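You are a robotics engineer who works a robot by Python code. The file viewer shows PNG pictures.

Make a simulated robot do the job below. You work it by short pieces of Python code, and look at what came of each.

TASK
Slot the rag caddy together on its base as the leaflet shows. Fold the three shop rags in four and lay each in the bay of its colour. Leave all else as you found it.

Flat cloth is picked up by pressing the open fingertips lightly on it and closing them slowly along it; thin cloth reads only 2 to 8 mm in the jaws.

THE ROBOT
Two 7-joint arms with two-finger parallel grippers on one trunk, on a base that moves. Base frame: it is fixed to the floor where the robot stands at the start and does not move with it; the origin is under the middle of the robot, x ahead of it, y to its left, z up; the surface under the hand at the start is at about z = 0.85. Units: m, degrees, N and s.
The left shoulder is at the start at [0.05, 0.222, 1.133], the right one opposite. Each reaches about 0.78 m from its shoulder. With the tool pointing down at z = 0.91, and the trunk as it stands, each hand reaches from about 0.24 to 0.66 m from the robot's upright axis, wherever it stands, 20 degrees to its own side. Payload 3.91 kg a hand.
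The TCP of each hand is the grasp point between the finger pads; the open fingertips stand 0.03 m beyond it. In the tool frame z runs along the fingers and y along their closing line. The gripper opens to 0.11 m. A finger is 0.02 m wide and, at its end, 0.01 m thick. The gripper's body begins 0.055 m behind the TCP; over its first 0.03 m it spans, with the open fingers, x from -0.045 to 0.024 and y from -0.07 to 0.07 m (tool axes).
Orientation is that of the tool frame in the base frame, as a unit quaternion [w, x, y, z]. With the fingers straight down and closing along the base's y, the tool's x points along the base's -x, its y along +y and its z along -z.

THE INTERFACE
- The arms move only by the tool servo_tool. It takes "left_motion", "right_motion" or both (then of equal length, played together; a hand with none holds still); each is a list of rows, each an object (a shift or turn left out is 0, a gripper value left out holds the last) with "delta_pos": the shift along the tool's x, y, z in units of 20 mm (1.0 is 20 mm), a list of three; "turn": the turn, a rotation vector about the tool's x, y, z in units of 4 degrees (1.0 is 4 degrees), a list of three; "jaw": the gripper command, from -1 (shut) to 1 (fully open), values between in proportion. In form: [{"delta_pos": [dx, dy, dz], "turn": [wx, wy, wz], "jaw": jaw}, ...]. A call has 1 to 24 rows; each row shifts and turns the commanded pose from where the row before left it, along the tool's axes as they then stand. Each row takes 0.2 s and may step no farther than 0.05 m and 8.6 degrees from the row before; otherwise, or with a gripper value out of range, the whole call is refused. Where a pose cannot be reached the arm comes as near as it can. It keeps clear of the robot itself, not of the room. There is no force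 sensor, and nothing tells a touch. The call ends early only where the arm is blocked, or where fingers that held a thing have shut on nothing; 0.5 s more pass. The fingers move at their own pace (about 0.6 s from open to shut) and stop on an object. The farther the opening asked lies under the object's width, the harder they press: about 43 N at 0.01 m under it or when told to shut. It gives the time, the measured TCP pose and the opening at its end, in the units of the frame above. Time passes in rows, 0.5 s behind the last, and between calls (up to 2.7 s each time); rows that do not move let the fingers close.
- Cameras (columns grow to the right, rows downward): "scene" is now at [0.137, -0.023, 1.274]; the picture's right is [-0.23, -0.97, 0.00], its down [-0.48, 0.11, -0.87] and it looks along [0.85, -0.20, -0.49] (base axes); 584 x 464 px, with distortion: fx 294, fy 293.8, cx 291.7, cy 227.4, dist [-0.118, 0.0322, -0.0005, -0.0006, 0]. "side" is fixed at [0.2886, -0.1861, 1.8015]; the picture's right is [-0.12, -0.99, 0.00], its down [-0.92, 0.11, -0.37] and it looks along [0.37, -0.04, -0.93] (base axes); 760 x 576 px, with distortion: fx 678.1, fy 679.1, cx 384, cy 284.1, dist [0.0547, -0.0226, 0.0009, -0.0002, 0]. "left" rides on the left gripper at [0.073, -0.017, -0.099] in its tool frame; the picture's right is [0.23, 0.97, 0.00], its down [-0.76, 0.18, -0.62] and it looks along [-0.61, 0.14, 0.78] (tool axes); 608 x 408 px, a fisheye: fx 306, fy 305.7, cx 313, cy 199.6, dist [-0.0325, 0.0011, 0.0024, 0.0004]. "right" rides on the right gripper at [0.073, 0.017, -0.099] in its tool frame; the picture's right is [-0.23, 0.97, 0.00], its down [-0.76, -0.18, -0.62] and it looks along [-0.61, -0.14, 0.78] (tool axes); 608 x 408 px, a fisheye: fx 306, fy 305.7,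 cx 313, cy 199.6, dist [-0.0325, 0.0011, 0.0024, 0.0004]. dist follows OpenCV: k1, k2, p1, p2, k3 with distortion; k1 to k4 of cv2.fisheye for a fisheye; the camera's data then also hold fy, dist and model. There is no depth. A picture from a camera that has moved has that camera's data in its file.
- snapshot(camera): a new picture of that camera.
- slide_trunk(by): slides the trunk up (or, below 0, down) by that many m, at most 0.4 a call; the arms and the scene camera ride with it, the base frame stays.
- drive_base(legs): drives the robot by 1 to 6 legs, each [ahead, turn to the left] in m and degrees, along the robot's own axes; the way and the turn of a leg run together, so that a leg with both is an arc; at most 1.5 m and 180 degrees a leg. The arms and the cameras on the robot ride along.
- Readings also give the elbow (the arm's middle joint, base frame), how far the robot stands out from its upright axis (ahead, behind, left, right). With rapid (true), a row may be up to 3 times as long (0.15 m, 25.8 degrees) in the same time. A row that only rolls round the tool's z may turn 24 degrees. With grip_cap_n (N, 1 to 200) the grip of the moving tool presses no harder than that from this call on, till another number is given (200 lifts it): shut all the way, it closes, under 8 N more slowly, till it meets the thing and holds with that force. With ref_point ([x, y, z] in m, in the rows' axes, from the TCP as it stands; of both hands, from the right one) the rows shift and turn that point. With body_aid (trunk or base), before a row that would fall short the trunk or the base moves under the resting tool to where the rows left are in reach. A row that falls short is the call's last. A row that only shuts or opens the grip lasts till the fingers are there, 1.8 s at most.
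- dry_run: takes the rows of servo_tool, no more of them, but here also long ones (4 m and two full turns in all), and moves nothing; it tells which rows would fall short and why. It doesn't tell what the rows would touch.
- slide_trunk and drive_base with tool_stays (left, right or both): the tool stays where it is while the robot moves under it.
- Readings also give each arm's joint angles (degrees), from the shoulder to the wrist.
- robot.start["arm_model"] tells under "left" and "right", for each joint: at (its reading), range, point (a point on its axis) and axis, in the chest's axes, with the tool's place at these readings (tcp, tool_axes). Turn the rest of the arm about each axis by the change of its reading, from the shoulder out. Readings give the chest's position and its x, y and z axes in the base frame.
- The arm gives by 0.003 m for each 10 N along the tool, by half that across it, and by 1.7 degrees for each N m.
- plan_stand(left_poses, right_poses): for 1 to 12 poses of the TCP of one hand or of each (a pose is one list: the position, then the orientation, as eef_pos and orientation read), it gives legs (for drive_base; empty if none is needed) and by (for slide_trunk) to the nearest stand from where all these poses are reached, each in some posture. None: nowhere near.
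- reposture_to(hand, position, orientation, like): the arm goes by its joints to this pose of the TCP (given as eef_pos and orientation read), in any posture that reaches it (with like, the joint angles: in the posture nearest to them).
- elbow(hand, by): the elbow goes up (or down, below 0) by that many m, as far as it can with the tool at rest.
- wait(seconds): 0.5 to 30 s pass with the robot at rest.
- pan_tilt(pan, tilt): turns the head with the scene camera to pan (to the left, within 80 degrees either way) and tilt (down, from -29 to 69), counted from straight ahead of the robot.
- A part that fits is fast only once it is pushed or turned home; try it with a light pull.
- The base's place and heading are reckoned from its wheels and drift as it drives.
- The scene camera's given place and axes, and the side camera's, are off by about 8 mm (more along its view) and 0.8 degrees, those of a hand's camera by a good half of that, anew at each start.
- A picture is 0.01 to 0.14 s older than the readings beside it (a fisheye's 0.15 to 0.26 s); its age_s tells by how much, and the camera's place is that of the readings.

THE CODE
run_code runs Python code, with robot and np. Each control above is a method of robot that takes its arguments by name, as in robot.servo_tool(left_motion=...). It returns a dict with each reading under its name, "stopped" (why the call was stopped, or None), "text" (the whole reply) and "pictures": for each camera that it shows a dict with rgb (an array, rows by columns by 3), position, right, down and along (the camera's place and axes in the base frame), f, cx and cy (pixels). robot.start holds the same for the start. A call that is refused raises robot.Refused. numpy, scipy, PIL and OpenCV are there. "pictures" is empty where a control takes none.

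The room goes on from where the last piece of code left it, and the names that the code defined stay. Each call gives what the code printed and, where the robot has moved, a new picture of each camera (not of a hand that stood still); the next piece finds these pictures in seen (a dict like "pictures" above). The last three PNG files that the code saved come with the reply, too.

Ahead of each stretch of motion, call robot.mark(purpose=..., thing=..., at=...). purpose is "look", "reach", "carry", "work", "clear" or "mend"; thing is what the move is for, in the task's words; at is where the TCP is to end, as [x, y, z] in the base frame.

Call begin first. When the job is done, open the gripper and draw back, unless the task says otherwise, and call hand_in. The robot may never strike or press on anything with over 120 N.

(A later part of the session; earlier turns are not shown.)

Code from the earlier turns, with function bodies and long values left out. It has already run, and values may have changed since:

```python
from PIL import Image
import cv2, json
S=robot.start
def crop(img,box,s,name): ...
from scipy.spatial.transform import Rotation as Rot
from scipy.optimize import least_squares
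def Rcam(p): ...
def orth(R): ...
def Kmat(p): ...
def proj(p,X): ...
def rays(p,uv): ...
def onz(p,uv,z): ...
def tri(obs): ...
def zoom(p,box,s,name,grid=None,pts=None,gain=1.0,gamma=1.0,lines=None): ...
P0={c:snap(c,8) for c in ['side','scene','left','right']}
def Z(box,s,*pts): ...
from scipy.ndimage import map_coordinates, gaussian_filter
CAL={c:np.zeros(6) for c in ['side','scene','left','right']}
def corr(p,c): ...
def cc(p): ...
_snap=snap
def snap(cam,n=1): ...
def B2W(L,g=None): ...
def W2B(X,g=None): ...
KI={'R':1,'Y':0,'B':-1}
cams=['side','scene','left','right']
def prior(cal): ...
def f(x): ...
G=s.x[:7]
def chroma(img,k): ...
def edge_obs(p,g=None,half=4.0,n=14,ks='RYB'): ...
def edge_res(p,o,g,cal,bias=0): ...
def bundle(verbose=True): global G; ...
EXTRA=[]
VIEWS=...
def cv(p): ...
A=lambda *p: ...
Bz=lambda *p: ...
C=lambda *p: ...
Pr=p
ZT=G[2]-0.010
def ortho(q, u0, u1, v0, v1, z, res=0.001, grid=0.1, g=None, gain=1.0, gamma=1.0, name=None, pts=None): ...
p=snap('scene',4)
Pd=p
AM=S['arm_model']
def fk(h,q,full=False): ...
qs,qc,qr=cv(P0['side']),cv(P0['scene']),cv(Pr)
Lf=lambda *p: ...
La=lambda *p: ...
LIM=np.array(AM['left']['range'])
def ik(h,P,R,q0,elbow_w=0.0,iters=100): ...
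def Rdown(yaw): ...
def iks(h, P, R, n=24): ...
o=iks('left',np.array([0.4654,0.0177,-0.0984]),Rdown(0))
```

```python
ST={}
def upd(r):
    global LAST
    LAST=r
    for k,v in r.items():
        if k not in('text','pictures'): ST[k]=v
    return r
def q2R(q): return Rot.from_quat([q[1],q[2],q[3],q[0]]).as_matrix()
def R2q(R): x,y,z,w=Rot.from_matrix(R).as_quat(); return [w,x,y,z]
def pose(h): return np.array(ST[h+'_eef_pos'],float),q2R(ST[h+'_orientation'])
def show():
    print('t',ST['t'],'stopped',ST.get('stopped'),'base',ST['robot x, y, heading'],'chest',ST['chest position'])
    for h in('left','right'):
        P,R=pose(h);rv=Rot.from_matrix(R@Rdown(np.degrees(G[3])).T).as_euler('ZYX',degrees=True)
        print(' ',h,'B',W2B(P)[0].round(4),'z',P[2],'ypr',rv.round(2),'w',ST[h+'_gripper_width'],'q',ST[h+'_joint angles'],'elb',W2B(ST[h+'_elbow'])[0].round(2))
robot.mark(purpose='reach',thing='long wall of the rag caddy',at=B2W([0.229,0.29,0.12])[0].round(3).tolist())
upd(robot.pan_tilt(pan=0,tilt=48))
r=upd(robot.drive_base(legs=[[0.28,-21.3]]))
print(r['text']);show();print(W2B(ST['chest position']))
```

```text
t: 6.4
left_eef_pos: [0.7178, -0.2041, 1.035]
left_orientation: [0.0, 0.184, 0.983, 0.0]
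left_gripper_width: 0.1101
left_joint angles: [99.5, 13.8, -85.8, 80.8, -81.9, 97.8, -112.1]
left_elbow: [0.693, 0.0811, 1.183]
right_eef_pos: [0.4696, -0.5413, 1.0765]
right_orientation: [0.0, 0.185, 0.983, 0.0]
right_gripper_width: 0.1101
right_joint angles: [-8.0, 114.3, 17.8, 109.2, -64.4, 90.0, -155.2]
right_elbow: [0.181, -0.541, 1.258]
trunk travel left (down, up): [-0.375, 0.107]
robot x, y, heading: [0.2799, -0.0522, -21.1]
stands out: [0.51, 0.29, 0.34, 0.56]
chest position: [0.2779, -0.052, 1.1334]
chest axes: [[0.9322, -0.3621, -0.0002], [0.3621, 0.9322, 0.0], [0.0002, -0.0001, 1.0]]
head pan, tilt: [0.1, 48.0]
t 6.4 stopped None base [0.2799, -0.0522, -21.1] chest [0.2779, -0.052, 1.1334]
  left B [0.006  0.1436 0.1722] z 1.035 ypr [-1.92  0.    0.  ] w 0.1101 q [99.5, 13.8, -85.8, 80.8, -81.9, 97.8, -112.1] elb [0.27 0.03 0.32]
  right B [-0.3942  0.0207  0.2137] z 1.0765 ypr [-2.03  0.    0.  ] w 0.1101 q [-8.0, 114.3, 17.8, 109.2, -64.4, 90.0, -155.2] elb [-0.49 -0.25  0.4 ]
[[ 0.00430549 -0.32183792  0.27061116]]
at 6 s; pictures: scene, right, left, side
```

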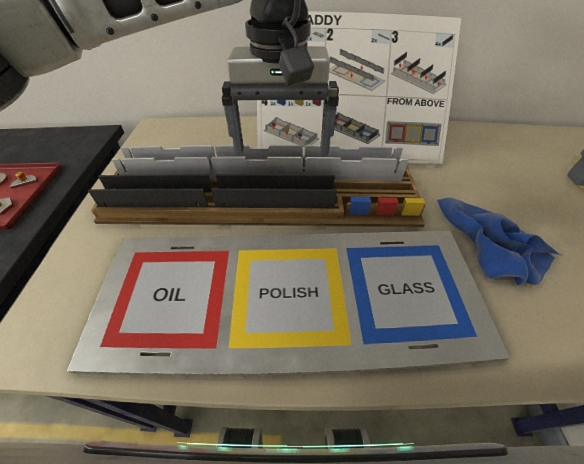

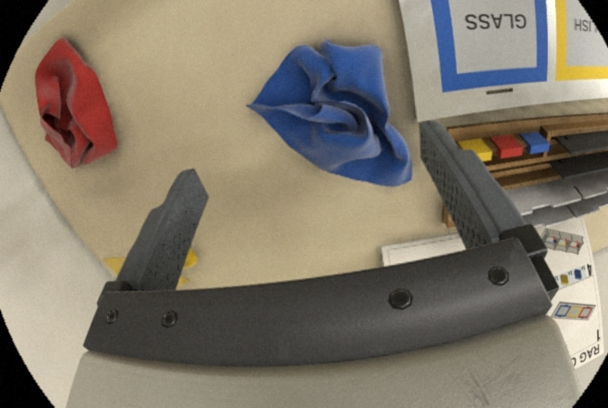

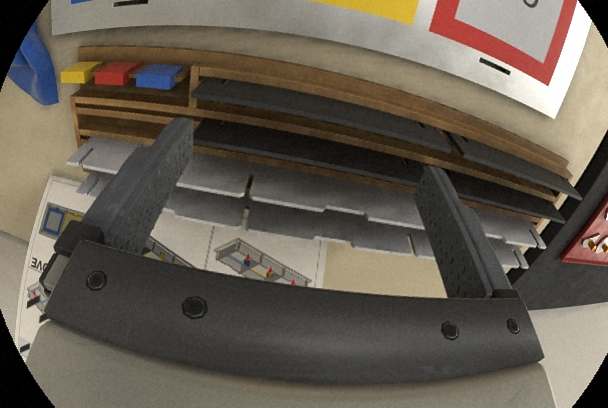

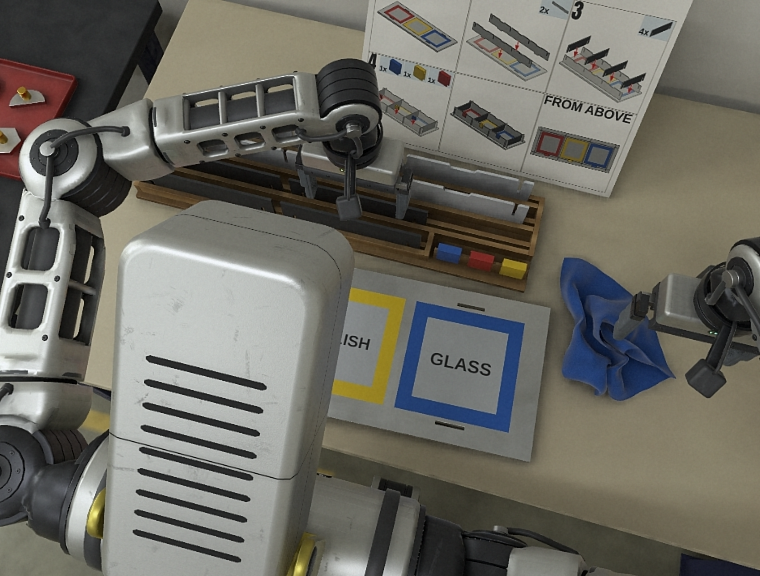

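```python
for p,o in VIEWS: p['ep']=0
for c in P0: P0[c]['ep']=0
EP=0;GE={0:G[[0,1,3]].copy()}
def gof(ep,g=None,ge=None):
    g=(G if g is None else g).copy();e=(GE if ge is None else ge)[ep];g[0],g[1],g[3]=e;return g
def new_epoch():
    global EP
    EP+=1;GE[EP]=GE[EP-1].copy()
def snap(cam,n=1):
    p=_snap(cam,n);p['cam']=cam;p['ep']=0 if cam=='side' else EP
    if cam=='scene':p['sig']=(0.002,0.001)
    if cam in('left','right'): p['tool']=pose(cam);p['sig']=(0.0015,0.0005)
    return p
def cv(p):
    q=corr(p,CAL[p['cam']]+p.get('d',0))
    if p['ep']!=EP:
        a,b=GE[p['ep']],GE[EP];Rz=Rot.from_euler('z',b[2]-a[2]).as_matrix()
        q['position']=Rz@(q['position']-np.r_[a[:2],0])+np.r_[b[:2],0]
        for k in('right','down','along'): q[k]=Rz@q[k]
    return q
cc=cv
def bundle(verbose=True,last=6):
    global G
    nv=len(VIEWS);ne=EP+1;n0=32+3*ne
    def un(x):
        g=np.r_[0,0,x[0],0,x[1:4]];cal={c:x[4+6*i:10+6*i] for i,c in enumerate(cams)};bias=dict(zip(cams,x[28:32]))
        ge={e:x[32+3*e:35+3*e] for e in range(ne)};return g,cal,bias,ge,x[n0:].reshape(nv,6)
    GE0={e:GE[e].copy() for e in GE}
    def f(x):
        g,cal,bias,ge,pv=un(x);r=[];pp=[]
        for (p,o),d in zip(VIEWS,pv):
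            r.append(edge_res(p,o,gof(p['ep'],g,ge),cal[p['cam']]+d,bias[p['cam']])/0.4)
            s=p.get('sig',(0.001,0.0005)) if p['cam']!='side' else (1e-5,1e-5)
            pp+=list(d[:3]/s[0])+list(d[3:]/s[1])
        ex=[e(g,cal,ge) for e in EXTRA]+[(ge[e]-GE0[e])/0.1 for e in range(ne)]
        return np.concatenate(r+[prior(cal),pp,x[28:32]/0.3]+ex)
    x0=np.concatenate([G[[2,4,5,6]]]+[CAL[c] for c in cams]+[np.zeros(4)]+[GE[e] for e in range(ne)]+[p.get('d',np.zeros(6)) for p,o in VIEWS])
    s=least_squares(f,x0,x_scale=np.r_[np.full(28,0.01),np.ones(4),np.full(3*ne,0.01),np.full(6*nv,0.001)],loss='soft_l1',f_scale=3.0,max_nfev=15)
    g,cal,bias,ge,pv=un(s.x)
    for e in ge: GE[e]=ge[e].copy()
    G=gof(EP,g)
    sd_=np.sqrt(np.diag(np.linalg.inv(s.jac.T@s.jac)))
    for i,c in enumerate(cams):
        CAL[c]=cal[c].copy()
        if verbose: print(c,np.degrees(CAL[c][:3]).round(2),(CAL[c][3:]*1000).round(1),'sd',np.degrees(sd_[4+6*i:7+6*i]).round(2),(sd_[7+6*i:10+6*i]*1000).round(1),'bias',bias[c].round(2))
    print('G',G.round(5),np.degrees(G[3]).round(3),'sd mm z,pitch',(sd_[:2]*1000).round(2),'xy yaw',(sd_[n0-3:n0]*1000).round(2))
    for i,((p,o),d) in enumerate(zip(VIEWS,pv)):
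        p['d']=d.copy()
        if verbose and i>=nv-last: print(p['cam'],p['ep'],len(o),np.std(edge_res(p,o,gof(p['ep']),CAL[p['cam']]+d)).round(2),np.degrees(d[:3]).round(2),(d[3:]*1000).round(1))
def coarse(p,rng=0.02,ra=1.5):
    # planar search of the plate pose on the colour frames
    global G
    q=cv(p);chs={k:gaussian_filter(np.clip(chroma(p['rgb'],k),0,90),1.0) for k in 'RYB'}
    L=[];Wt=[];Ks=[]
    for k in 'RYB':
        for h,w in((G[5]-0.005,1),(G[6]+0.005,1),(G[5]+0.005,-1),(G[6]-0.005,-1)):
            for t in np.linspace(-.7,.7,8):
                for a,b in((t,1),(t,-1),(1,t),(-1,t)): L.append((KI[k]*G[4]+a*h,b*h,0));Wt.append(w);Ks.append(k)
    L=np.array(L);Wt=np.array(Wt);Ks=np.array(Ks);best=None
    for da in np.radians(np.arange(-ra,ra+.01,0.5)):
        for dx in np.arange(-rng,rng+1e-6,0.002):
            for dy in np.arange(-rng,rng+1e-6,0.002):
                g=G.copy();g[0]+=dx;g[1]+=dy;g[3]+=da
                uv=proj(q,B2W(L,g));s=sum((map_coordinates(chs[k],uv[Ks==k][:,::-1].T,order=1)*Wt[Ks==k]).sum() for k in 'RYB')
                if best is None or s>best[0]: best=(s,g,dx,dy,da)
    G=best[1];GE[EP]=G[[0,1,3]].copy();print('coarse',np.round(best[2:],4))
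def addviews(ps,verbose=True,ks='RYB'):
    for p in ps:
        o=edge_obs(p,ks=ks)
        if len(o)>8: VIEWS.append((p,o))
        else: print(p['cam'],'too few edges')
    bundle(verbose,len(ps))
new_epoch()
P1={c:snap(c,6) for c in ['scene','left','right']}
coarse(P1['scene'])
addviews(list(P1.values()))
zoom(P1['scene'],(80,135,270,235),7,'a.png',grid=10,gamma=0.7)
zoom(P1['scene'],(250,135,440,235),7,'b.png',grid=10,gamma=0.7)
zoom(P1['left'],(40,30,608,300),2.5,'c.png',grid=20,gamma=0.7)
print(W2B(ST['chest position']))
```

```text
coarse [-0.002 -0.     0.   ]
side [-0.35  0.3   0.11] [ 0.9 -2.   1. ] sd [0.13 0.1  0.14] [2. 3. 3.] bias -0.0
scene [-0.29 -0.29 -0.08] [  1.4  13.5 -12. ] sd [0.09 0.12 0.1 ] [1.4 1.4 1.6] bias -0.05
left [-0.71 -0.49  0.43] [ 1.7 -1.9  6.3] sd [0.08 0.11 0.12] [1.5 1.6 2.5] bias -0.04
right [-0.36  0.45 -0.29] [ 1.5 -1.6  1.1] sd [0.09 0.13 0.12] [2.  1.6 2.3] bias -0.15
G [ 0.57883 -0.16199  0.8618  -0.3362   0.17624  0.08005  0.05958] -19.263 sd mm z,pitch [3.14 1.07] xy yaw [1.92 1.42 2.66]
scene 1 327 0.08 [-0.04 -0.05 -0.03] [-0.2 -0.4 -0.4]
left 1 56 0.08 [-0.01 -0.04  0.03] [-0.1 -0.1 -0. ]
right 1 110 0.07 [-0.02  0.04  0.01] [ 0.   0.2 -0.1]
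[[ 0.00455229 -0.32036448  0.27160333]]
at 6 s; pictures: a.png, b.png, c.png
```

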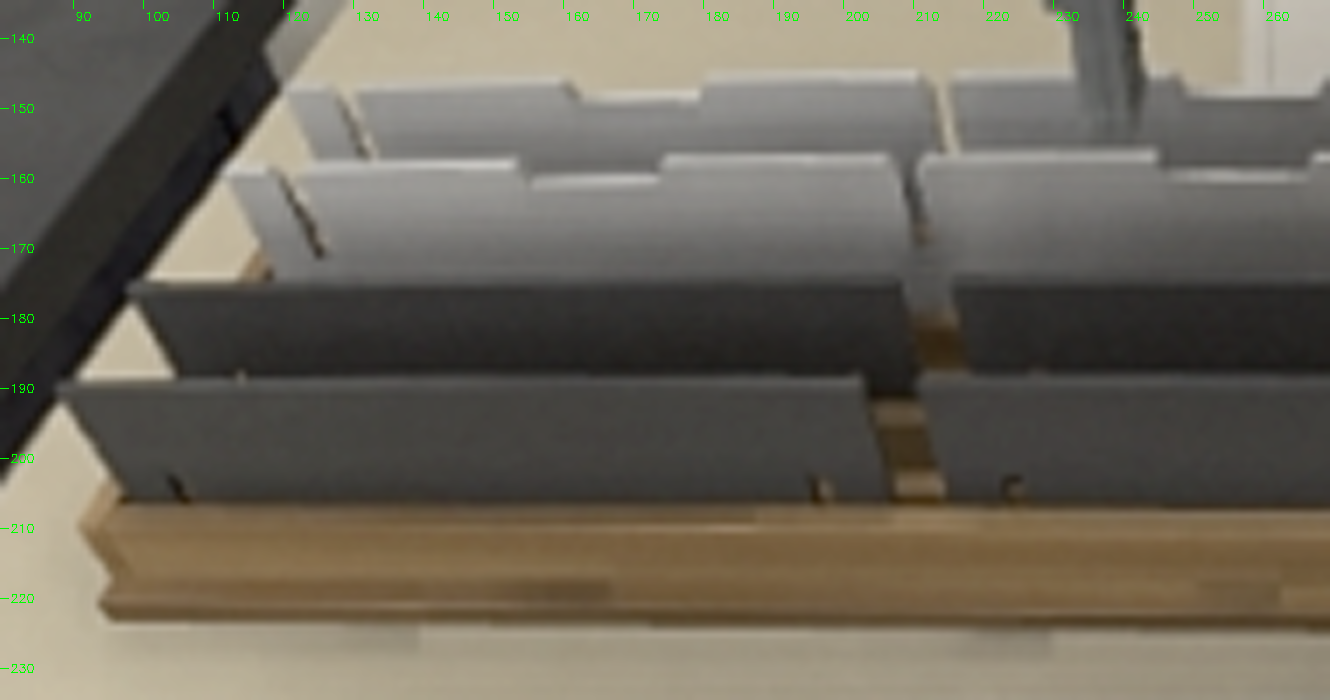

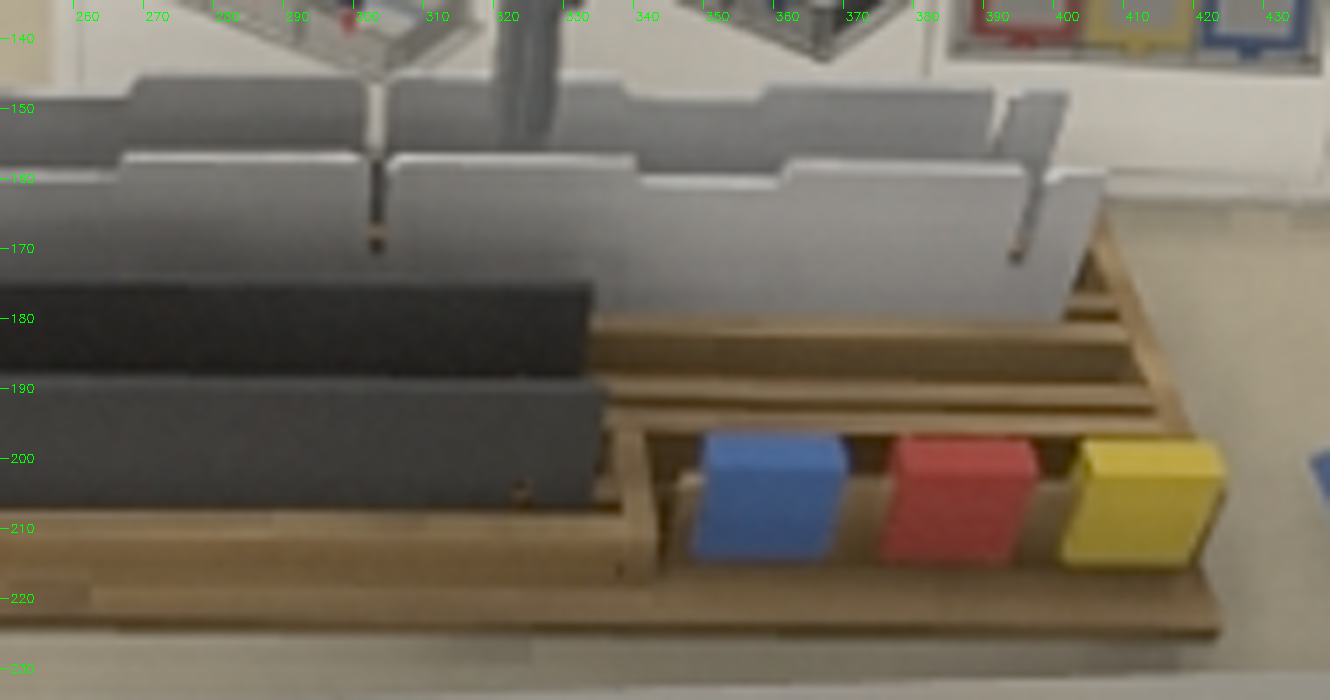

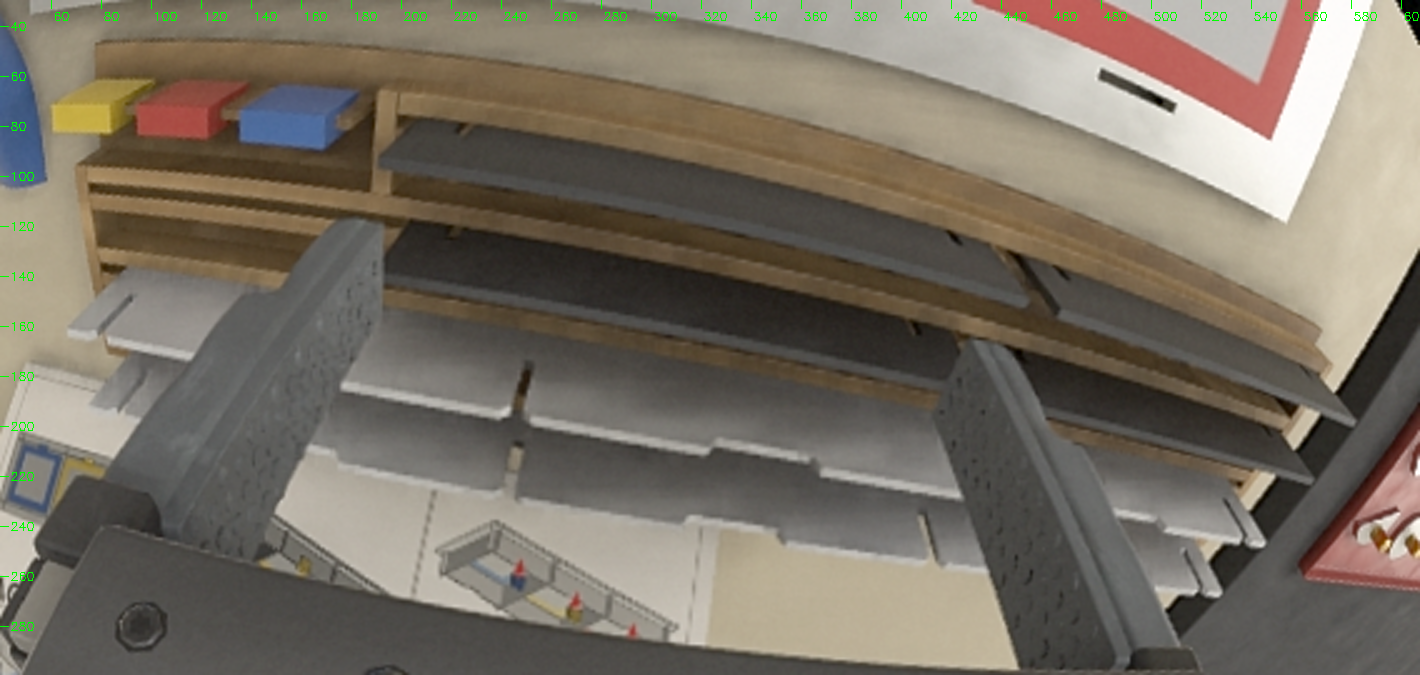

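```python
qs,qc,ql=cv(P0['side']),cv(P1['scene']),cv(P1['left'])
a1=lambda p:Z((80,135),7,p)[0];b1=lambda p:Z((250,135),7,p)[0];l1=lambda p:Z((40,30),2.5,p)[0]
PT={}
for n,obs in [
 ('far L back',[(qs,A((321,60))[0]),(qc,a1((286,86))),(ql,l1((1222,597)))]),
 ('far R back',[(qs,Bz((1150,226))[0]),(qc,b1((1070,90))),(ql,l1((89,405)))]),
 ('near L back',[(qs,A((254,210))[0]),(qc,a1((229,169))),(ql,l1((1266,547)))]),
 ('near R back',[(qs,Bz((1117,391))[0]),(qc,b1((1107,169))),(ql,l1((68,336)))]),
 ('dFL L',[(qs,A((66,531))[0]),(qc,a1((56,382))),(ql,l1((1357,426)))]),
 ('dFL R',[(qs,A((1030,759))[0]),(qc,a1((864,373)))]),
 ('dBL L',[(qs,A((138,371))[0]),(qc,a1((127,283))),(ql,l1((1314,485)))]),
 ('dBL R',[(qs,A((1085,598))[0]),(qc,a1((902,277)))]),
 ('dFR L',[(qs,A((1089,776))[0]),(qc,a1((917,373))),(ql,l1((1030,306)))]),
 ('dFR R',[(qs,Bz((360,593))[0]),(qc,b1((607,379))),(ql,l1((379,168)))]),
 ('dBR L',[(qs,A((1146,615))[0]),(qc,a1((952,277)))]),
 ('dBR R',[(qs,Bz((408,424))[0]),(qc,b1((594,280)))]),
 ('blue back L',[(qs,Bz((483,649))[0]),(qc,b1((706,433))),(ql,l1((327,149)))]),
 ('blue back R',[(qs,Bz((646,686))[0]),(qc,b1((840,434))),(ql,l1((240,144)))]),
 ('red back L',[(qs,Bz((708,703))[0]),(qc,b1((896,435))),(ql,l1((207,139)))]),
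 ('red back R',[(qs,Bz((873,743))[0]),(qc,b1((1027,436))),(ql,l1((138,136)))]),
 ('yel back L',[(qs,Bz((938,756))[0]),(qc,b1((1083,438))),(ql,l1((111,134)))]),
 ('yel back R',[(qs,Bz((1103,795))[0]),(qc,b1((1212,440))),(ql,l1((53,132)))]),
 ('blue front bottom L',[(qs,Bz((460,762))[0]),(qc,b1((691,558))),(ql,l1((361,90)))]),
 ('near slot bottom 2',[(qs,Bz((196,268))[0]),(qc,b1((377,252))),(ql,l1((527,361)))]),
 ('near notch mid R',[(qc,b1((120,172))),(ql,l1((708,455)))]),
 ]:
    X,e=tri(obs);PT[n]=W2B(X)[0];print(n,PT[n].round(4),e)
for a,b in [('far L back','far R back'),('near L back','near R back'),('dFL L','dFL R'),('dBL L','dBL R'),('dFR L','dFR R'),('dBR L','dBR R')]:
    d=PT[a]-PT[b];print(a,((PT[a]+PT[b])/2).round(4),np.linalg.norm(d).round(4),np.degrees(np.arctan2(d[1],d[0])).round(2))
```

```text
far L back [0.3345 0.2967 0.0679] [array([0. , 0.3]), array([-0.4, -0.4]), array([-0.4, -0.3])]
far R back [-0.2303  0.2728  0.0655] [array([0.2, 1.3]), array([-0. , -0.1]), array([0.4, 1.5])]
near L back [0.3358 0.2562 0.068 ] [array([0.1, 0.5]), array([-0.6, -0.6]), array([-0.6, -0.3])]
near R back [-0.2286  0.234   0.0664] [array([0.1, 0.2]), array([-0.1, -0.2]), array([ 0.1, -0. ])]
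dFL L [0.3528 0.1763 0.0602] [array([-0.3,  0.2]), array([ 0. , -0.4]), array([-0.2, -0.3])]
dFL R [0.1408 0.1695 0.0587] [array([-0.2, -0. ]), array([ 0.2, -0. ])]
dBL L [0.3517 0.2172 0.0596] [array([-0.4,  0.3]), array([ 0. , -0.5]), array([-0.3, -0.3])]
dBL R [0.1399 0.2108 0.0556] [array([0.4, 0.1]), array([-0.3, -0. ])]
dFR L [0.1271 0.1668 0.0606] [array([-0.2,  0.3]), array([ 0.1, -0.1]), array([-0.3,  0.3])]
dFR R [-0.0842  0.1595  0.0584] [array([-0.1, -0.1]), array([-0.1,  0.2]), array([-0.5,  0.1])]
dBR L [0.1263 0.2093 0.0563] [array([0.2, 0. ]), array([-0.2, -0. ])]
dBR R [-0.0866  0.2008  0.0562] [array([0., 0.]), array([-0., -0.])]
blue back L [-0.1113  0.1624  0.0377] [array([ 0.1, -0.1]), array([-0.3,  0.1]), array([-0.5, -0. ])]
blue back R [-0.1459  0.1618  0.0374] [array([ 0. , -0.3]), array([0.1, 0. ]), array([ 0.2, -0.4])]
red back L [-0.1593  0.1598  0.039 ] [array([ 0.1, -0.1]), array([ 0. , -0.1]), array([ 0.2, -0.3])]
red back R [-0.1937  0.1593  0.0377] [array([-0.2, -0.5]), array([0.3, 0.2]), array([ 0. , -0.3])]
yel back L [-0.2076  0.1584  0.0382] [array([-0., -0.]), array([ 0.1, -0. ]), array([ 0.1, -0.1])]
yel back R [-0.2417  0.1571  0.038 ] [array([-0.3, -0.1]), array([0.3, 0.1]), array([0.1, 0.2])]
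blue front bottom L [-0.1109  0.1502  0.006 ] [array([-0.1, -0.1]), array([ 0.2, -0. ]), array([ 0.3, -0.1])]
near slot bottom 2 [-0.0342  0.237   0.0384] [array([0.1, 0.2]), array([ 0.2, -0.1]), array([0.6, 0.3])]
near notch mid R [0.0361 0.2571 0.0521] [array([-0.2, -0.1]), array([-0.4, -0.2])]
far L back [0.0521 0.2847 0.0667] 0.5654 2.42
near L back [0.0536 0.2451 0.0672] 0.5649 2.26
dFL L [0.2468 0.1729 0.0594] 0.2121 1.85
dBL L [0.2458 0.214  0.0576] 0.2119 1.72
dFR L [0.0215 0.1632 0.0595] 0.2114 1.99
dBR L [0.0198 0.205  0.0562] 0.213 2.29
at 6 s; pictures: none, as the robot has not moved
```

```python
from scipy.spatial.transform import Slerp
from scipy.interpolate import PchipInterpolator
def RB(yaw,pitch=0,roll=0):
    # pitch: about the tool's y ; roll: about the tool's x
    return Rdown(np.degrees(G[3])+yaw)@Rot.from_euler('YX',[pitch,roll],degrees=True).as_matrix()
def WP(u,v,z,yaw,w=None,pitch=0,roll=0): return (B2W([u,v,z])[0],RB(yaw,pitch,roll),w)
def jaw(w): return float(np.clip(w/0.055-1,-1,1))
CMD={}
JW={'left':0.11,'right':0.11}
def start_pose(h): return CMD[h] if h in CMD else pose(h)
def mkrows(P,R,poses):
    rows=[]
    for (p,r,w) in poses:
        row={'delta_pos':(R.T@(p-P)/0.02).round(5).tolist(),'turn':(np.degrees(Rot.from_matrix(R.T@r).as_rotvec())/4).round(5).tolist()}
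        if w is not None: row['jaw']=jaw(w)
        rows.append(row);P,R=p,r
    return rows
def plan(left=None,right=None,v=0.2,wv=38,n=None,ease=True,minrows=1,lin=False):
    H={h:w for h,w in(('left',left),('right',right)) if w}
    K=len(next(iter(H.values())));assert all(len(w)==K for w in H.values())
    vs=np.broadcast_to(v,K)
    full={h:[(*start_pose(h),JW[h])]+list(w) for h,w in H.items()}
    T=np.zeros(K)
    for h,w in full.items():
        for i in range(K):
            T[i]=max(T[i],np.linalg.norm(w[i+1][0]-w[i][0])/vs[i],np.degrees(Rot.from_matrix(w[i][1].T@w[i+1][1]).magnitude())/wv,0.02)
    ts=np.r_[0,np.cumsum(T)]
    N=n or max(minrows,int(np.ceil(ts[-1]/0.2+(0.8 if ease and ts[-1]>0.5 else 0))))
    while True:
        wt=np.ones(N)
        if ease and N>=4: wt[0]=0.55;wt[-1]=0.45
        tt=np.cumsum(wt)/wt.sum()*ts[-1];tt[-1]=ts[-1]
        out={};ok=True
        for h,w in full.items():
            Pw=np.array([x[0] for x in w])
            if lin or K==1: Pi=np.stack([np.interp(tt,ts,Pw[:,k]) for k in range(3)],1)
            else:
                Li=PchipInterpolator(ts,W2B(Pw))(tt);Pi=B2W(Li)
            Ri=Slerp(ts,Rot.from_matrix([x[1] for x in w]))(np.minimum(tt,ts[-1])).as_matrix()
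            ws=[w[0][2]]
            for x in w[1:]: ws.append(ws[-1] if x[2] is None else x[2])
            seg=np.minimum(np.searchsorted(ts,tt-1e-9),K)
            wi=[None if all(x[2] is None for x in w[1:]) else ws[max(s,1)] for s in seg]
            out[h]=list(zip(Pi,Ri,wi))
            rows=mkrows(*start_pose(h),out[h])
            if max(np.linalg.norm(r['delta_pos']) for r in rows)>2.48 or max(np.linalg.norm(r['turn']) for r in rows)>2.14: ok=False
        if ok: return out
        N+=1
def dry(pl):
    kw={}
    for h,ps in pl.items():
        if len(ps)>24: ps=[ps[i] for i in np.unique(np.linspace(0,len(ps)-1,24).round().astype(int))]
        kw[h+'_motion']=mkrows(*start_pose(h),ps)
    r=robot.dry_run(**kw);print(len(next(iter(pl.values()))),'rows;',r['text']);return r
def run(pl,quiet=False,**kw):
    N=len(next(iter(pl.values())));nc=int(np.ceil(N/24));cuts=np.linspace(0,N,nc+1).round().astype(int)
    for a,b in zip(cuts[:-1],cuts[1:]):
        k={h+'_motion':mkrows(*start_pose(h),ps[a:b]) for h,ps in pl.items()}
        r=upd(robot.servo_tool(**k,**kw))
        for h,ps in pl.items():
            if KEEP: CMD[h]=(ps[b-1][0].copy(),ps[b-1][1].copy())
            ww=[x[2] for x in ps[a:b] if x[2] is not None]
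            if ww: JW[h]=ww[-1]
        if r['stopped']:
            print('STOPPED',r['stopped']);CMD.clear();break
    for h,ps in pl.items():
        P,R=pose(h);e=(W2B(P)-W2B(ps[-1][0]))[0]*1000;er=np.degrees(Rot.from_matrix(ps[-1][1].T@R).as_rotvec())
        if not quiet: print(h,'B',W2B(P)[0].round(4),'err mm',e.round(1),'rot(tool)',er.round(2),'w',ST[h+'_gripper_width'],'q',np.round(ST[h+'_joint angles']).astype(int).tolist(),'t',ST['t'])
    return r
KEEP=False
def go(left=None,right=None,quiet=False,cap=None,**kw):
    return run(plan(left,right,**kw),quiet,**({'grip_cap_n':cap} if cap else {}))
def mark(purpose,thing,at): robot.mark(purpose=purpose,thing=thing,at=B2W(at)[0].round(3).tolist())
ra=np.radians(2.2);rd=np.array([np.cos(ra),np.sin(ra)])
cF=np.array([0.052,0.2827]);gl=cF+0.175*rd;gr=cF-0.175*rd
pl=plan([WP(0.15,0.23,0.16,50,0.03),WP(*gl,0.122,87.8),WP(*gl,0.062,87.8),WP(*gl,0.15,87.8)],[WP(-0.21,0.19,0.17,-55,0.03),WP(*gr,0.122,-92.2),WP(*gr,0.062,-92.2),WP(*gr,0.15,-92.2)])
r=dry(pl);print({k:v for k,v in r.items() if k!='text'})
```

```text
17 rows; right hand would fall short: row 8, 9, 10, 11, 12, 13, 14 (row 8: joint 1, 2 at its end (1 is at the shoulder); short by 0.009 m and 2.0 degrees; another posture of the arm reaches the last pose; with body_aid the robot looks for a place from which the rows are in reach)
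{'stopped': None, 'right hand would fall short': 'row 8, 9, 10, 11, 12, 13, 14 (row 8: joint 1, 2 at its end (1 is at the shoulder); short by 0.009 m and 2.0 degrees; another posture of the arm reaches the last pose; with body_aid the robot looks for a place from which the rows are in reach)', 'pictures': {}}
at 6 s; pictures: scene, side
```

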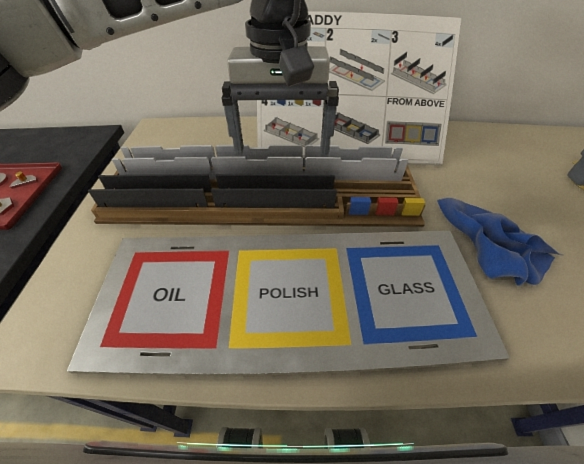

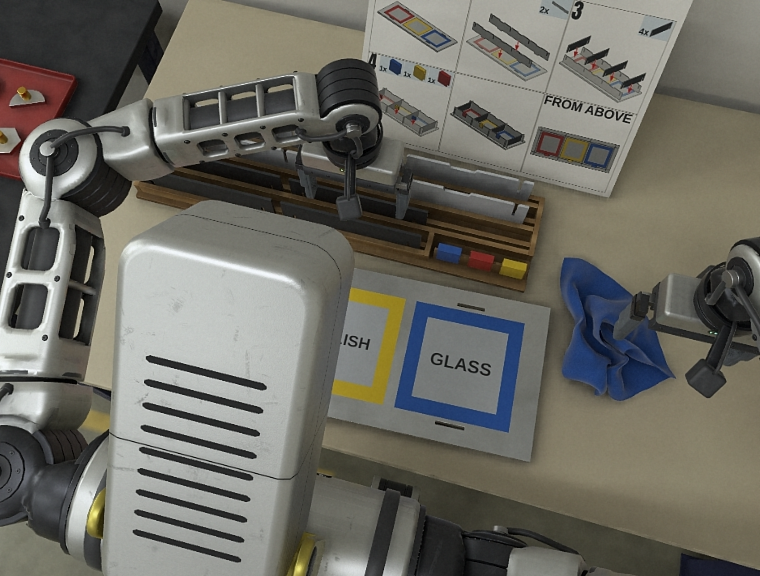

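```python
def chestT(): return np.array(ST['chest position'],float),orth(np.array(ST['chest axes'],float).T)
print(chestT()[1]@[1,0,0])
def chestT():
    return np.array(ST['chest position'],float),Rot.from_euler('z',ST['robot x, y, heading'][2],degrees=True).as_matrix()
def toC(P,R): c,Rc=chestT();return Rc.T@(P-c),Rc.T@R
def fkW(h,q):
    c,Rc=chestT();P,R,pts,ax=fk(h,q,True);return c+Rc@P,Rc@R,c+pts@Rc.T
def sols(h,wp,n=22): return [(sw,q) for sw,q in iks(h,*toC(wp[0],wp[1]),n) if q[5]>0]
def jpath(h,q1,q0=None):
    q0=np.array(ST[h+'_joint angles']) if q0 is None else q0
    for t in np.linspace(0,1,11):
        P,R,pts=fkW(h,q0+(q1-q0)*t);print(round(t,1),W2B(P)[0].round(3),'tip',W2B(P+0.03*R[:,2])[0].round(3),'tilt',np.degrees(np.arccos(-R[2,2])).round(),'elb',W2B(pts[3])[0].round(2))
wp=WP(-0.19,0.19,0.19,-70)
for sw,q in sols('right',wp): print(round(sw),q.round())
qq=[q for sw,q in sols('right',wp) if round(sw)==90][0]
jpath('right',qq)
```

```text
[ 9.32147198e-01 -3.62079490e-01 -2.11312709e-04]
70 [ 88.  30. -65.  78. -97. 113. -66.]
80 [ 95.  32. -77.  78. -89. 106. -65.]
90 [102.  33. -89.  78. -82. 100. -66.]
100 [ 110.   32. -100.   78.  -74.   94.  -67.]
110 [ 116.   31. -112.   78.  -66.   88.  -69.]
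120 [ 123.   28. -123.   78.  -58.   82.  -72.]
130 [ 128.   24. -133.   78.  -50.   77.  -76.]
140 [ 133.   20. -143.   78.  -41.   72.  -81.]
0.0 [-0.393  0.023  0.215] tip [-0.393  0.023  0.185] tilt 0.0 elb [-0.49 -0.25  0.4 ]
0.1 [-0.425  0.018  0.201] tip [-0.421  0.019  0.171] tilt 7.0 elb [-0.5  -0.27  0.36]
0.2 [-0.438  0.019  0.177] tip [-0.431  0.021  0.148] tilt 14.0 elb [-0.51 -0.28  0.32]
0.3 [-0.433  0.031  0.151] tip [-0.423  0.033  0.123] tilt 20.0 elb [-0.52 -0.27  0.27]
0.4 [-0.412  0.052  0.129] tip [-0.399  0.053  0.101] tilt 25.0 elb [-0.51 -0.24  0.24]
0.5 [-0.377  0.078  0.115] tip [-0.363  0.079  0.088] tilt 28.0 elb [-0.5  -0.21  0.22]
0.6 [-0.335  0.107  0.111] tip [-0.32   0.106  0.085] tilt 29.0 elb [-0.49 -0.16  0.21]
0.7 [-0.29   0.133  0.119] tip [-0.277  0.131  0.092] tilt 26.0 elb [-0.47 -0.12  0.22]
0.8 [-0.248  0.155  0.135] tip [-0.238  0.153  0.106] tilt 21.0 elb [-0.44 -0.08  0.24]
0.9 [-0.214  0.174  0.158] tip [-0.208  0.172  0.129] tilt 12.0 elb [-0.41 -0.05  0.28]
1.0 [-0.19  0.19  0.19] tip [-0.19  0.19  0.16] tilt 0.0 elb [-0.37 -0.03  0.33]
at 6 s; pictures: none, as the robot has not moved
```

```python
mark('reach','long wall of the rag caddy',[*gr,0.122])
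wp=WP(-0.20,0.17,0.205,-65)
r=upd(robot.reposture_to(hand='right',position=wp[0].tolist(),orientation=R2q(wp[1]),like=[102,35,-89,82,-82,100,-66]))
show()
pl=plan([WP(0.15,0.23,0.16,50,0.03),WP(*gl,0.122,87.8)],[WP(-0.15,0.24,0.16,-83,0.03),WP(*gr,0.122,-92.2)])
r=dry(pl)
if 'short' not in r['text']: run(pl)
```

```text
t 10.6 stopped None base [0.2772, -0.0486, -21.3] chest [0.2783, -0.0521, 1.1333]
  left B [0.006  0.1455 0.1733] z 1.0351 ypr [-1.94  0.    0.  ] w 0.1101 q [99.5, 13.8, -85.8, 80.8, -81.8, 97.8, -112.1] elb [0.27 0.03 0.32]
  right B [-0.2003  0.1709  0.2052] z 1.067 ypr [-6.49e+01 -2.60e-01 -2.00e-02] w 0.1101 q [105.3, 36.4, -89.7, 83.0, -79.0, 100.7, -69.4] elb [-0.39 -0.04  0.34]
13 rows; every row is in reach
left B [0.2271 0.2892 0.1217] err mm [ 0.2 -0.2 -0.3] rot(tool) [ 0.06 -0.09  0.14] w 0.03 q [94, 25, -91, 47, -88, 94, -68] t 13.7
right B [-0.1221  0.275   0.1216] err mm [ 0.7 -1.  -0.4] rot(tool) [0.19 0.13 0.05] w 0.0297 q [96, 8, -94, 41, -84, 92, -57] t 13.7
at 14 s; pictures: scene, right, left, side
```

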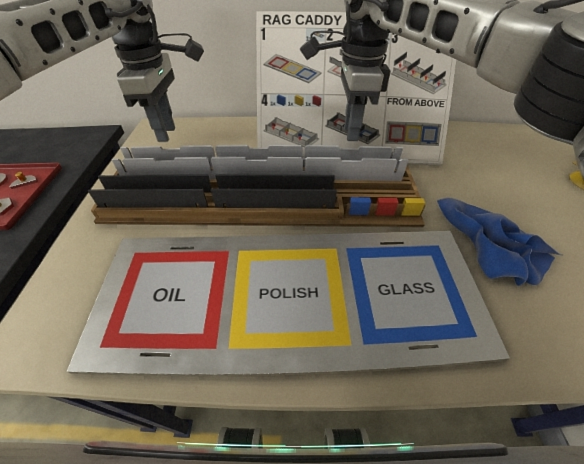

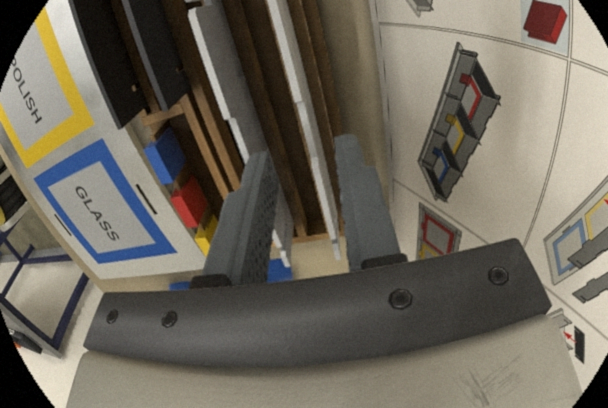

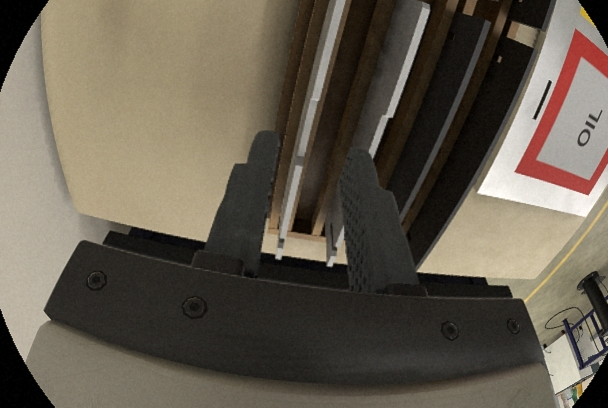

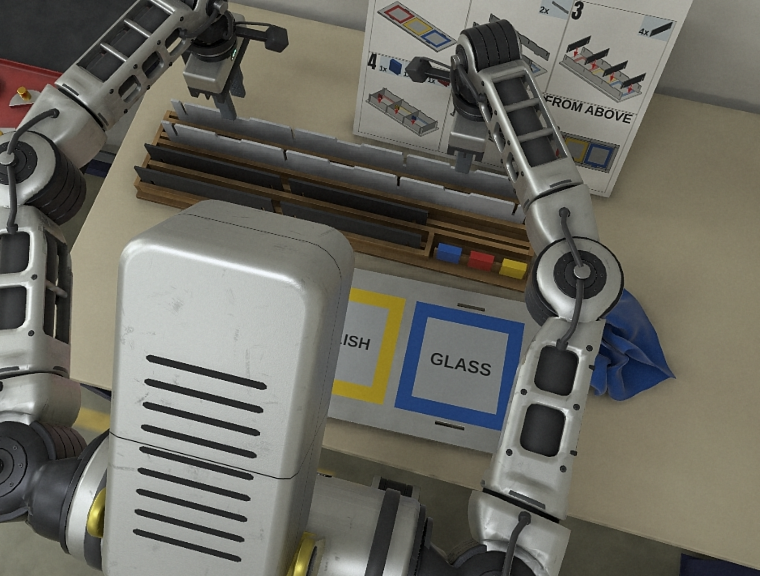

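```python
P2={c:snap(c,6) for c in ['scene','left','right']}
addviews([P2['left'],P2['right']])
show()
def wall_outline(Lh=0.2825,top=0.0,bot=-0.060,tab=0.008,pitch=None):
    pitch=pitch or G[4]
    pts=[(-Lh,bot),(-Lh,top)]
    for i,s in enumerate((-1.5,-0.5,0.5,1.5)):
        c=s*pitch;pts+=[(c-0.002,top),(c-0.002,top-0.03),(c+0.002,top-0.03),(c+0.002,top)]
        if i<3: c+=pitch/2;pts+=[(c-0.02,top),(c-0.02,top-0.006),(c+0.02,top-0.006),(c+0.02,top)]
    pts+=[(Lh,top),(Lh,bot)]
    for s in(1,-1): c=s*pitch;pts+=[(c+0.02,bot),(c+0.02,bot-tab),(c-0.02,bot-tab),(c-0.02,bot)]
    pts.append(pts[0]);return np.array(pts)
def dens(P,step=0.004):
    out=[]
    for a,b in zip(P[:-1],P[1:]):
        n=max(1,int(np.linalg.norm(b-a)/step));out+=[a+(b-a)*t for t in np.arange(n)/n]
    return np.array(out+[P[-1]])
def wall_lines(q,c,ang,ztop,ol,th=0.004):
    d=np.array([np.cos(np.radians(ang)),np.sin(np.radians(ang))]);nn=np.array([-d[1],d[0]]);Ls=[]
    for s in(-1,1):
        L=np.c_[np.array(c)+ol[:,:1]*d+s*th/2*nn,ztop+ol[:,1]]
        Ls.append(proj(q,B2W(dens(L))))
    return Ls
ol=wall_outline()
for h,n in(('left','a.png'),('right','b.png')):
    q=cv(P2[h]);a=zoom(P2[h],(220,0,420,290),3.5,None,grid=20,gamma=0.8);b=zoom(P2[h],(220,0,420,290),3.5,None,gamma=0.8,lines=wall_lines(q,cF,2.2,0.067,ol[:-9]))
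    Image.fromarray(np.hstack([a,b])).save(n)
```

```text
side [-0.37  0.29  0.13] [ 0.  -1.8  1.7] sd [0.13 0.09 0.08] [1.5 2.2 1.7] bias -0.01
scene [-0.3  -0.29 -0.07] [  0.7  13.2 -12.1] sd [0.09 0.08 0.07] [0.8 1.2 1.2] bias -0.05
left [-0.68 -0.51  0.47] [ 2.4 -1.4  5.7] sd [0.07 0.07 0.07] [0.5 1.1 1.3] bias -0.05
right [-0.35  0.49 -0.28] [ 2.6 -1.9  1. ] sd [0.07 0.07 0.07] [0.6 1.1 1.3] bias -0.14
G [ 0.57893 -0.16135  0.86263 -0.33628  0.17593  0.07992  0.05946] -19.268 sd mm z,pitch [1.68 0.23] xy yaw [0.52 0.52 1.28]
left 1 72 0.06 [ 0.   -0.01  0.08] [ 0.1  0.3 -0.3]
right 1 167 0.07 [ 0.04  0.02 -0.01] [ 0.1 -0.1  0.1]
t 13.7 stopped None base [0.2772, -0.0486, -21.3] chest [0.2782, -0.0522, 1.1333]
  left B [0.2265 0.2893 0.1209] z 0.9835 ypr [ 8.766e+01 -7.000e-02 -9.000e-02] w 0.03 q [94.5, 25.4, -90.8, 47.2, -87.9, 93.5, -68.5] elb [0.32 0.02 0.29]
  right B [-0.1227  0.2751  0.1208] z 0.9834 ypr [-92.24   0.18  -0.14] w 0.0297 q [95.5, 8.1, -93.8, 40.6, -83.9, 92.2, -57.2] elb [-0.25  0.02  0.3 ]
at 14 s; pictures: a.png, b.png
```

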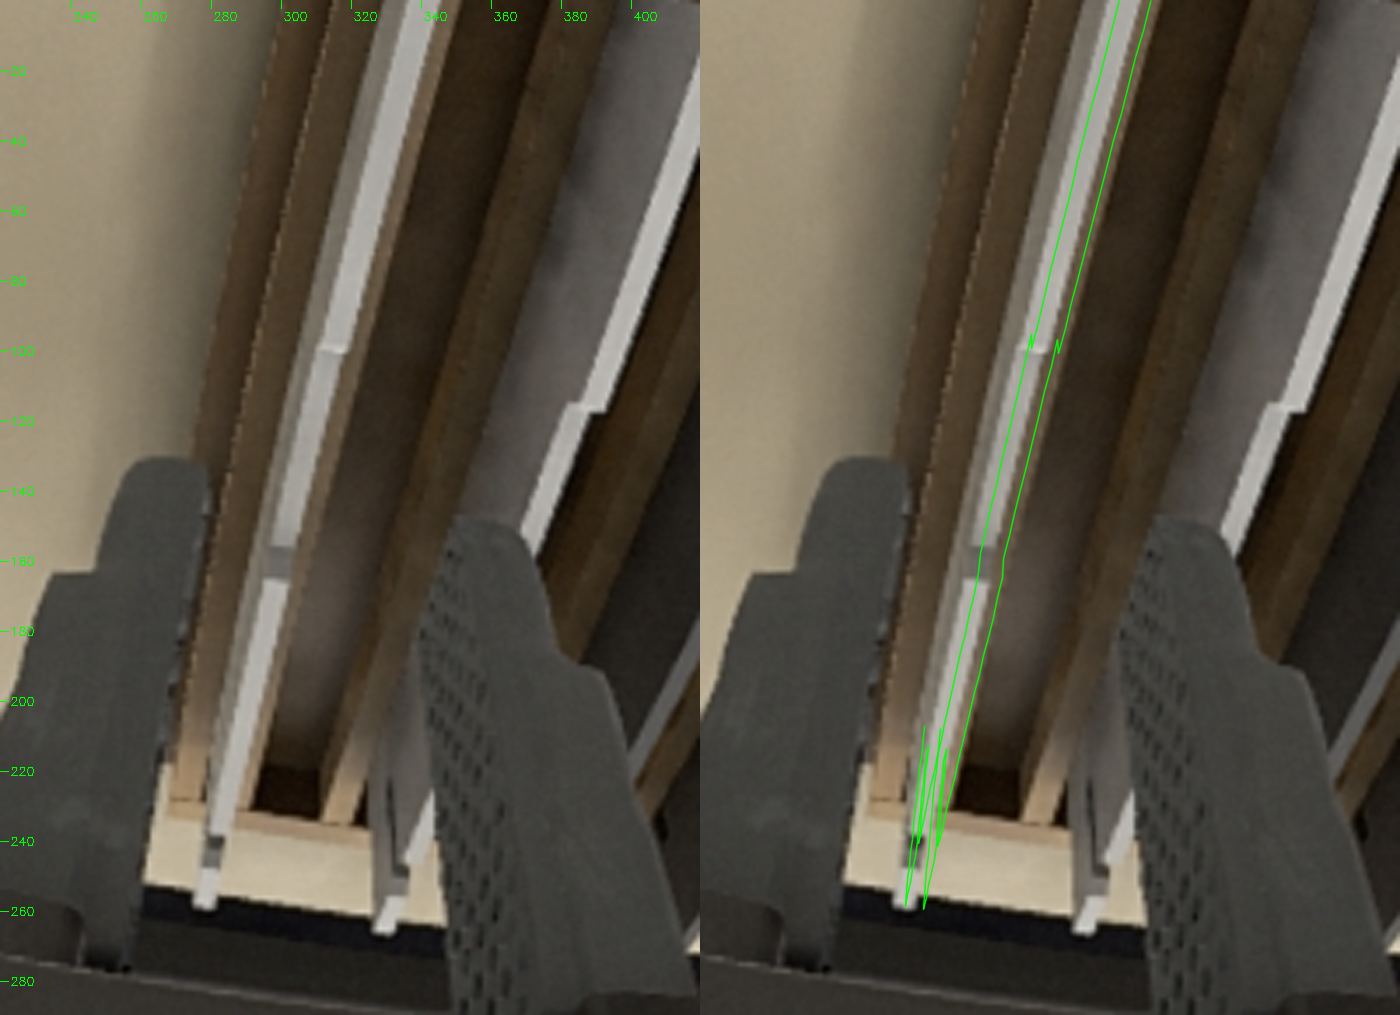

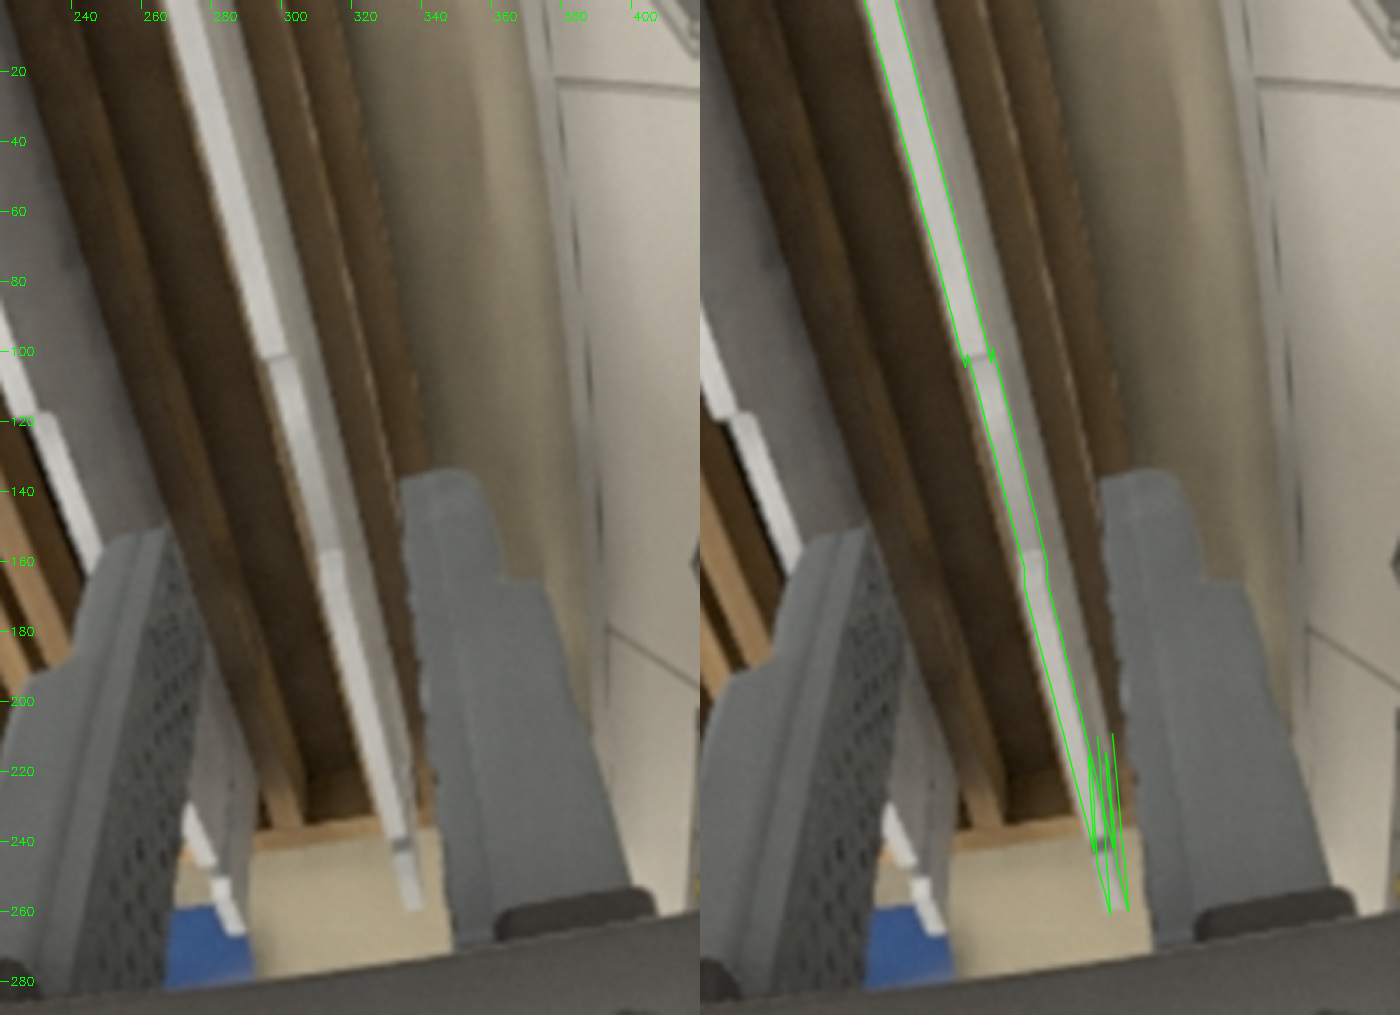

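```python
gl=np.array([0.2275,0.2910]);gr=np.array([-0.1238,0.2753])
mark('reach','long wall of the rag caddy',[*gl,0.062])
pl=plan([WP(*gl,0.062,87.45)],[WP(*gr,0.062,-92.55)],v=0.1)
for h in pl: pl[h]+= [(pl[h][-1][0],pl[h][-1][1],0.03)]+[(pl[h][-1][0],pl[h][-1][1],0.0)]
run(pl)
```

```text
left B [0.2278 0.2905 0.0622] err mm [ 0.3 -0.5  0.2] rot(tool) [-0.03 -0.16 -0.21] w 0.0039 q [89, 25, -92, 47, -89, 88, -69] t 15.4
right B [-0.1245  0.2756  0.0617] err mm [-0.7  0.3 -0.3] rot(tool) [ 0.13  0.22 -0.06] w 0.0036 q [90, 9, -95, 42, -86, 86, -57] t 15.4
at 15 s; pictures: scene, right, left, side
```

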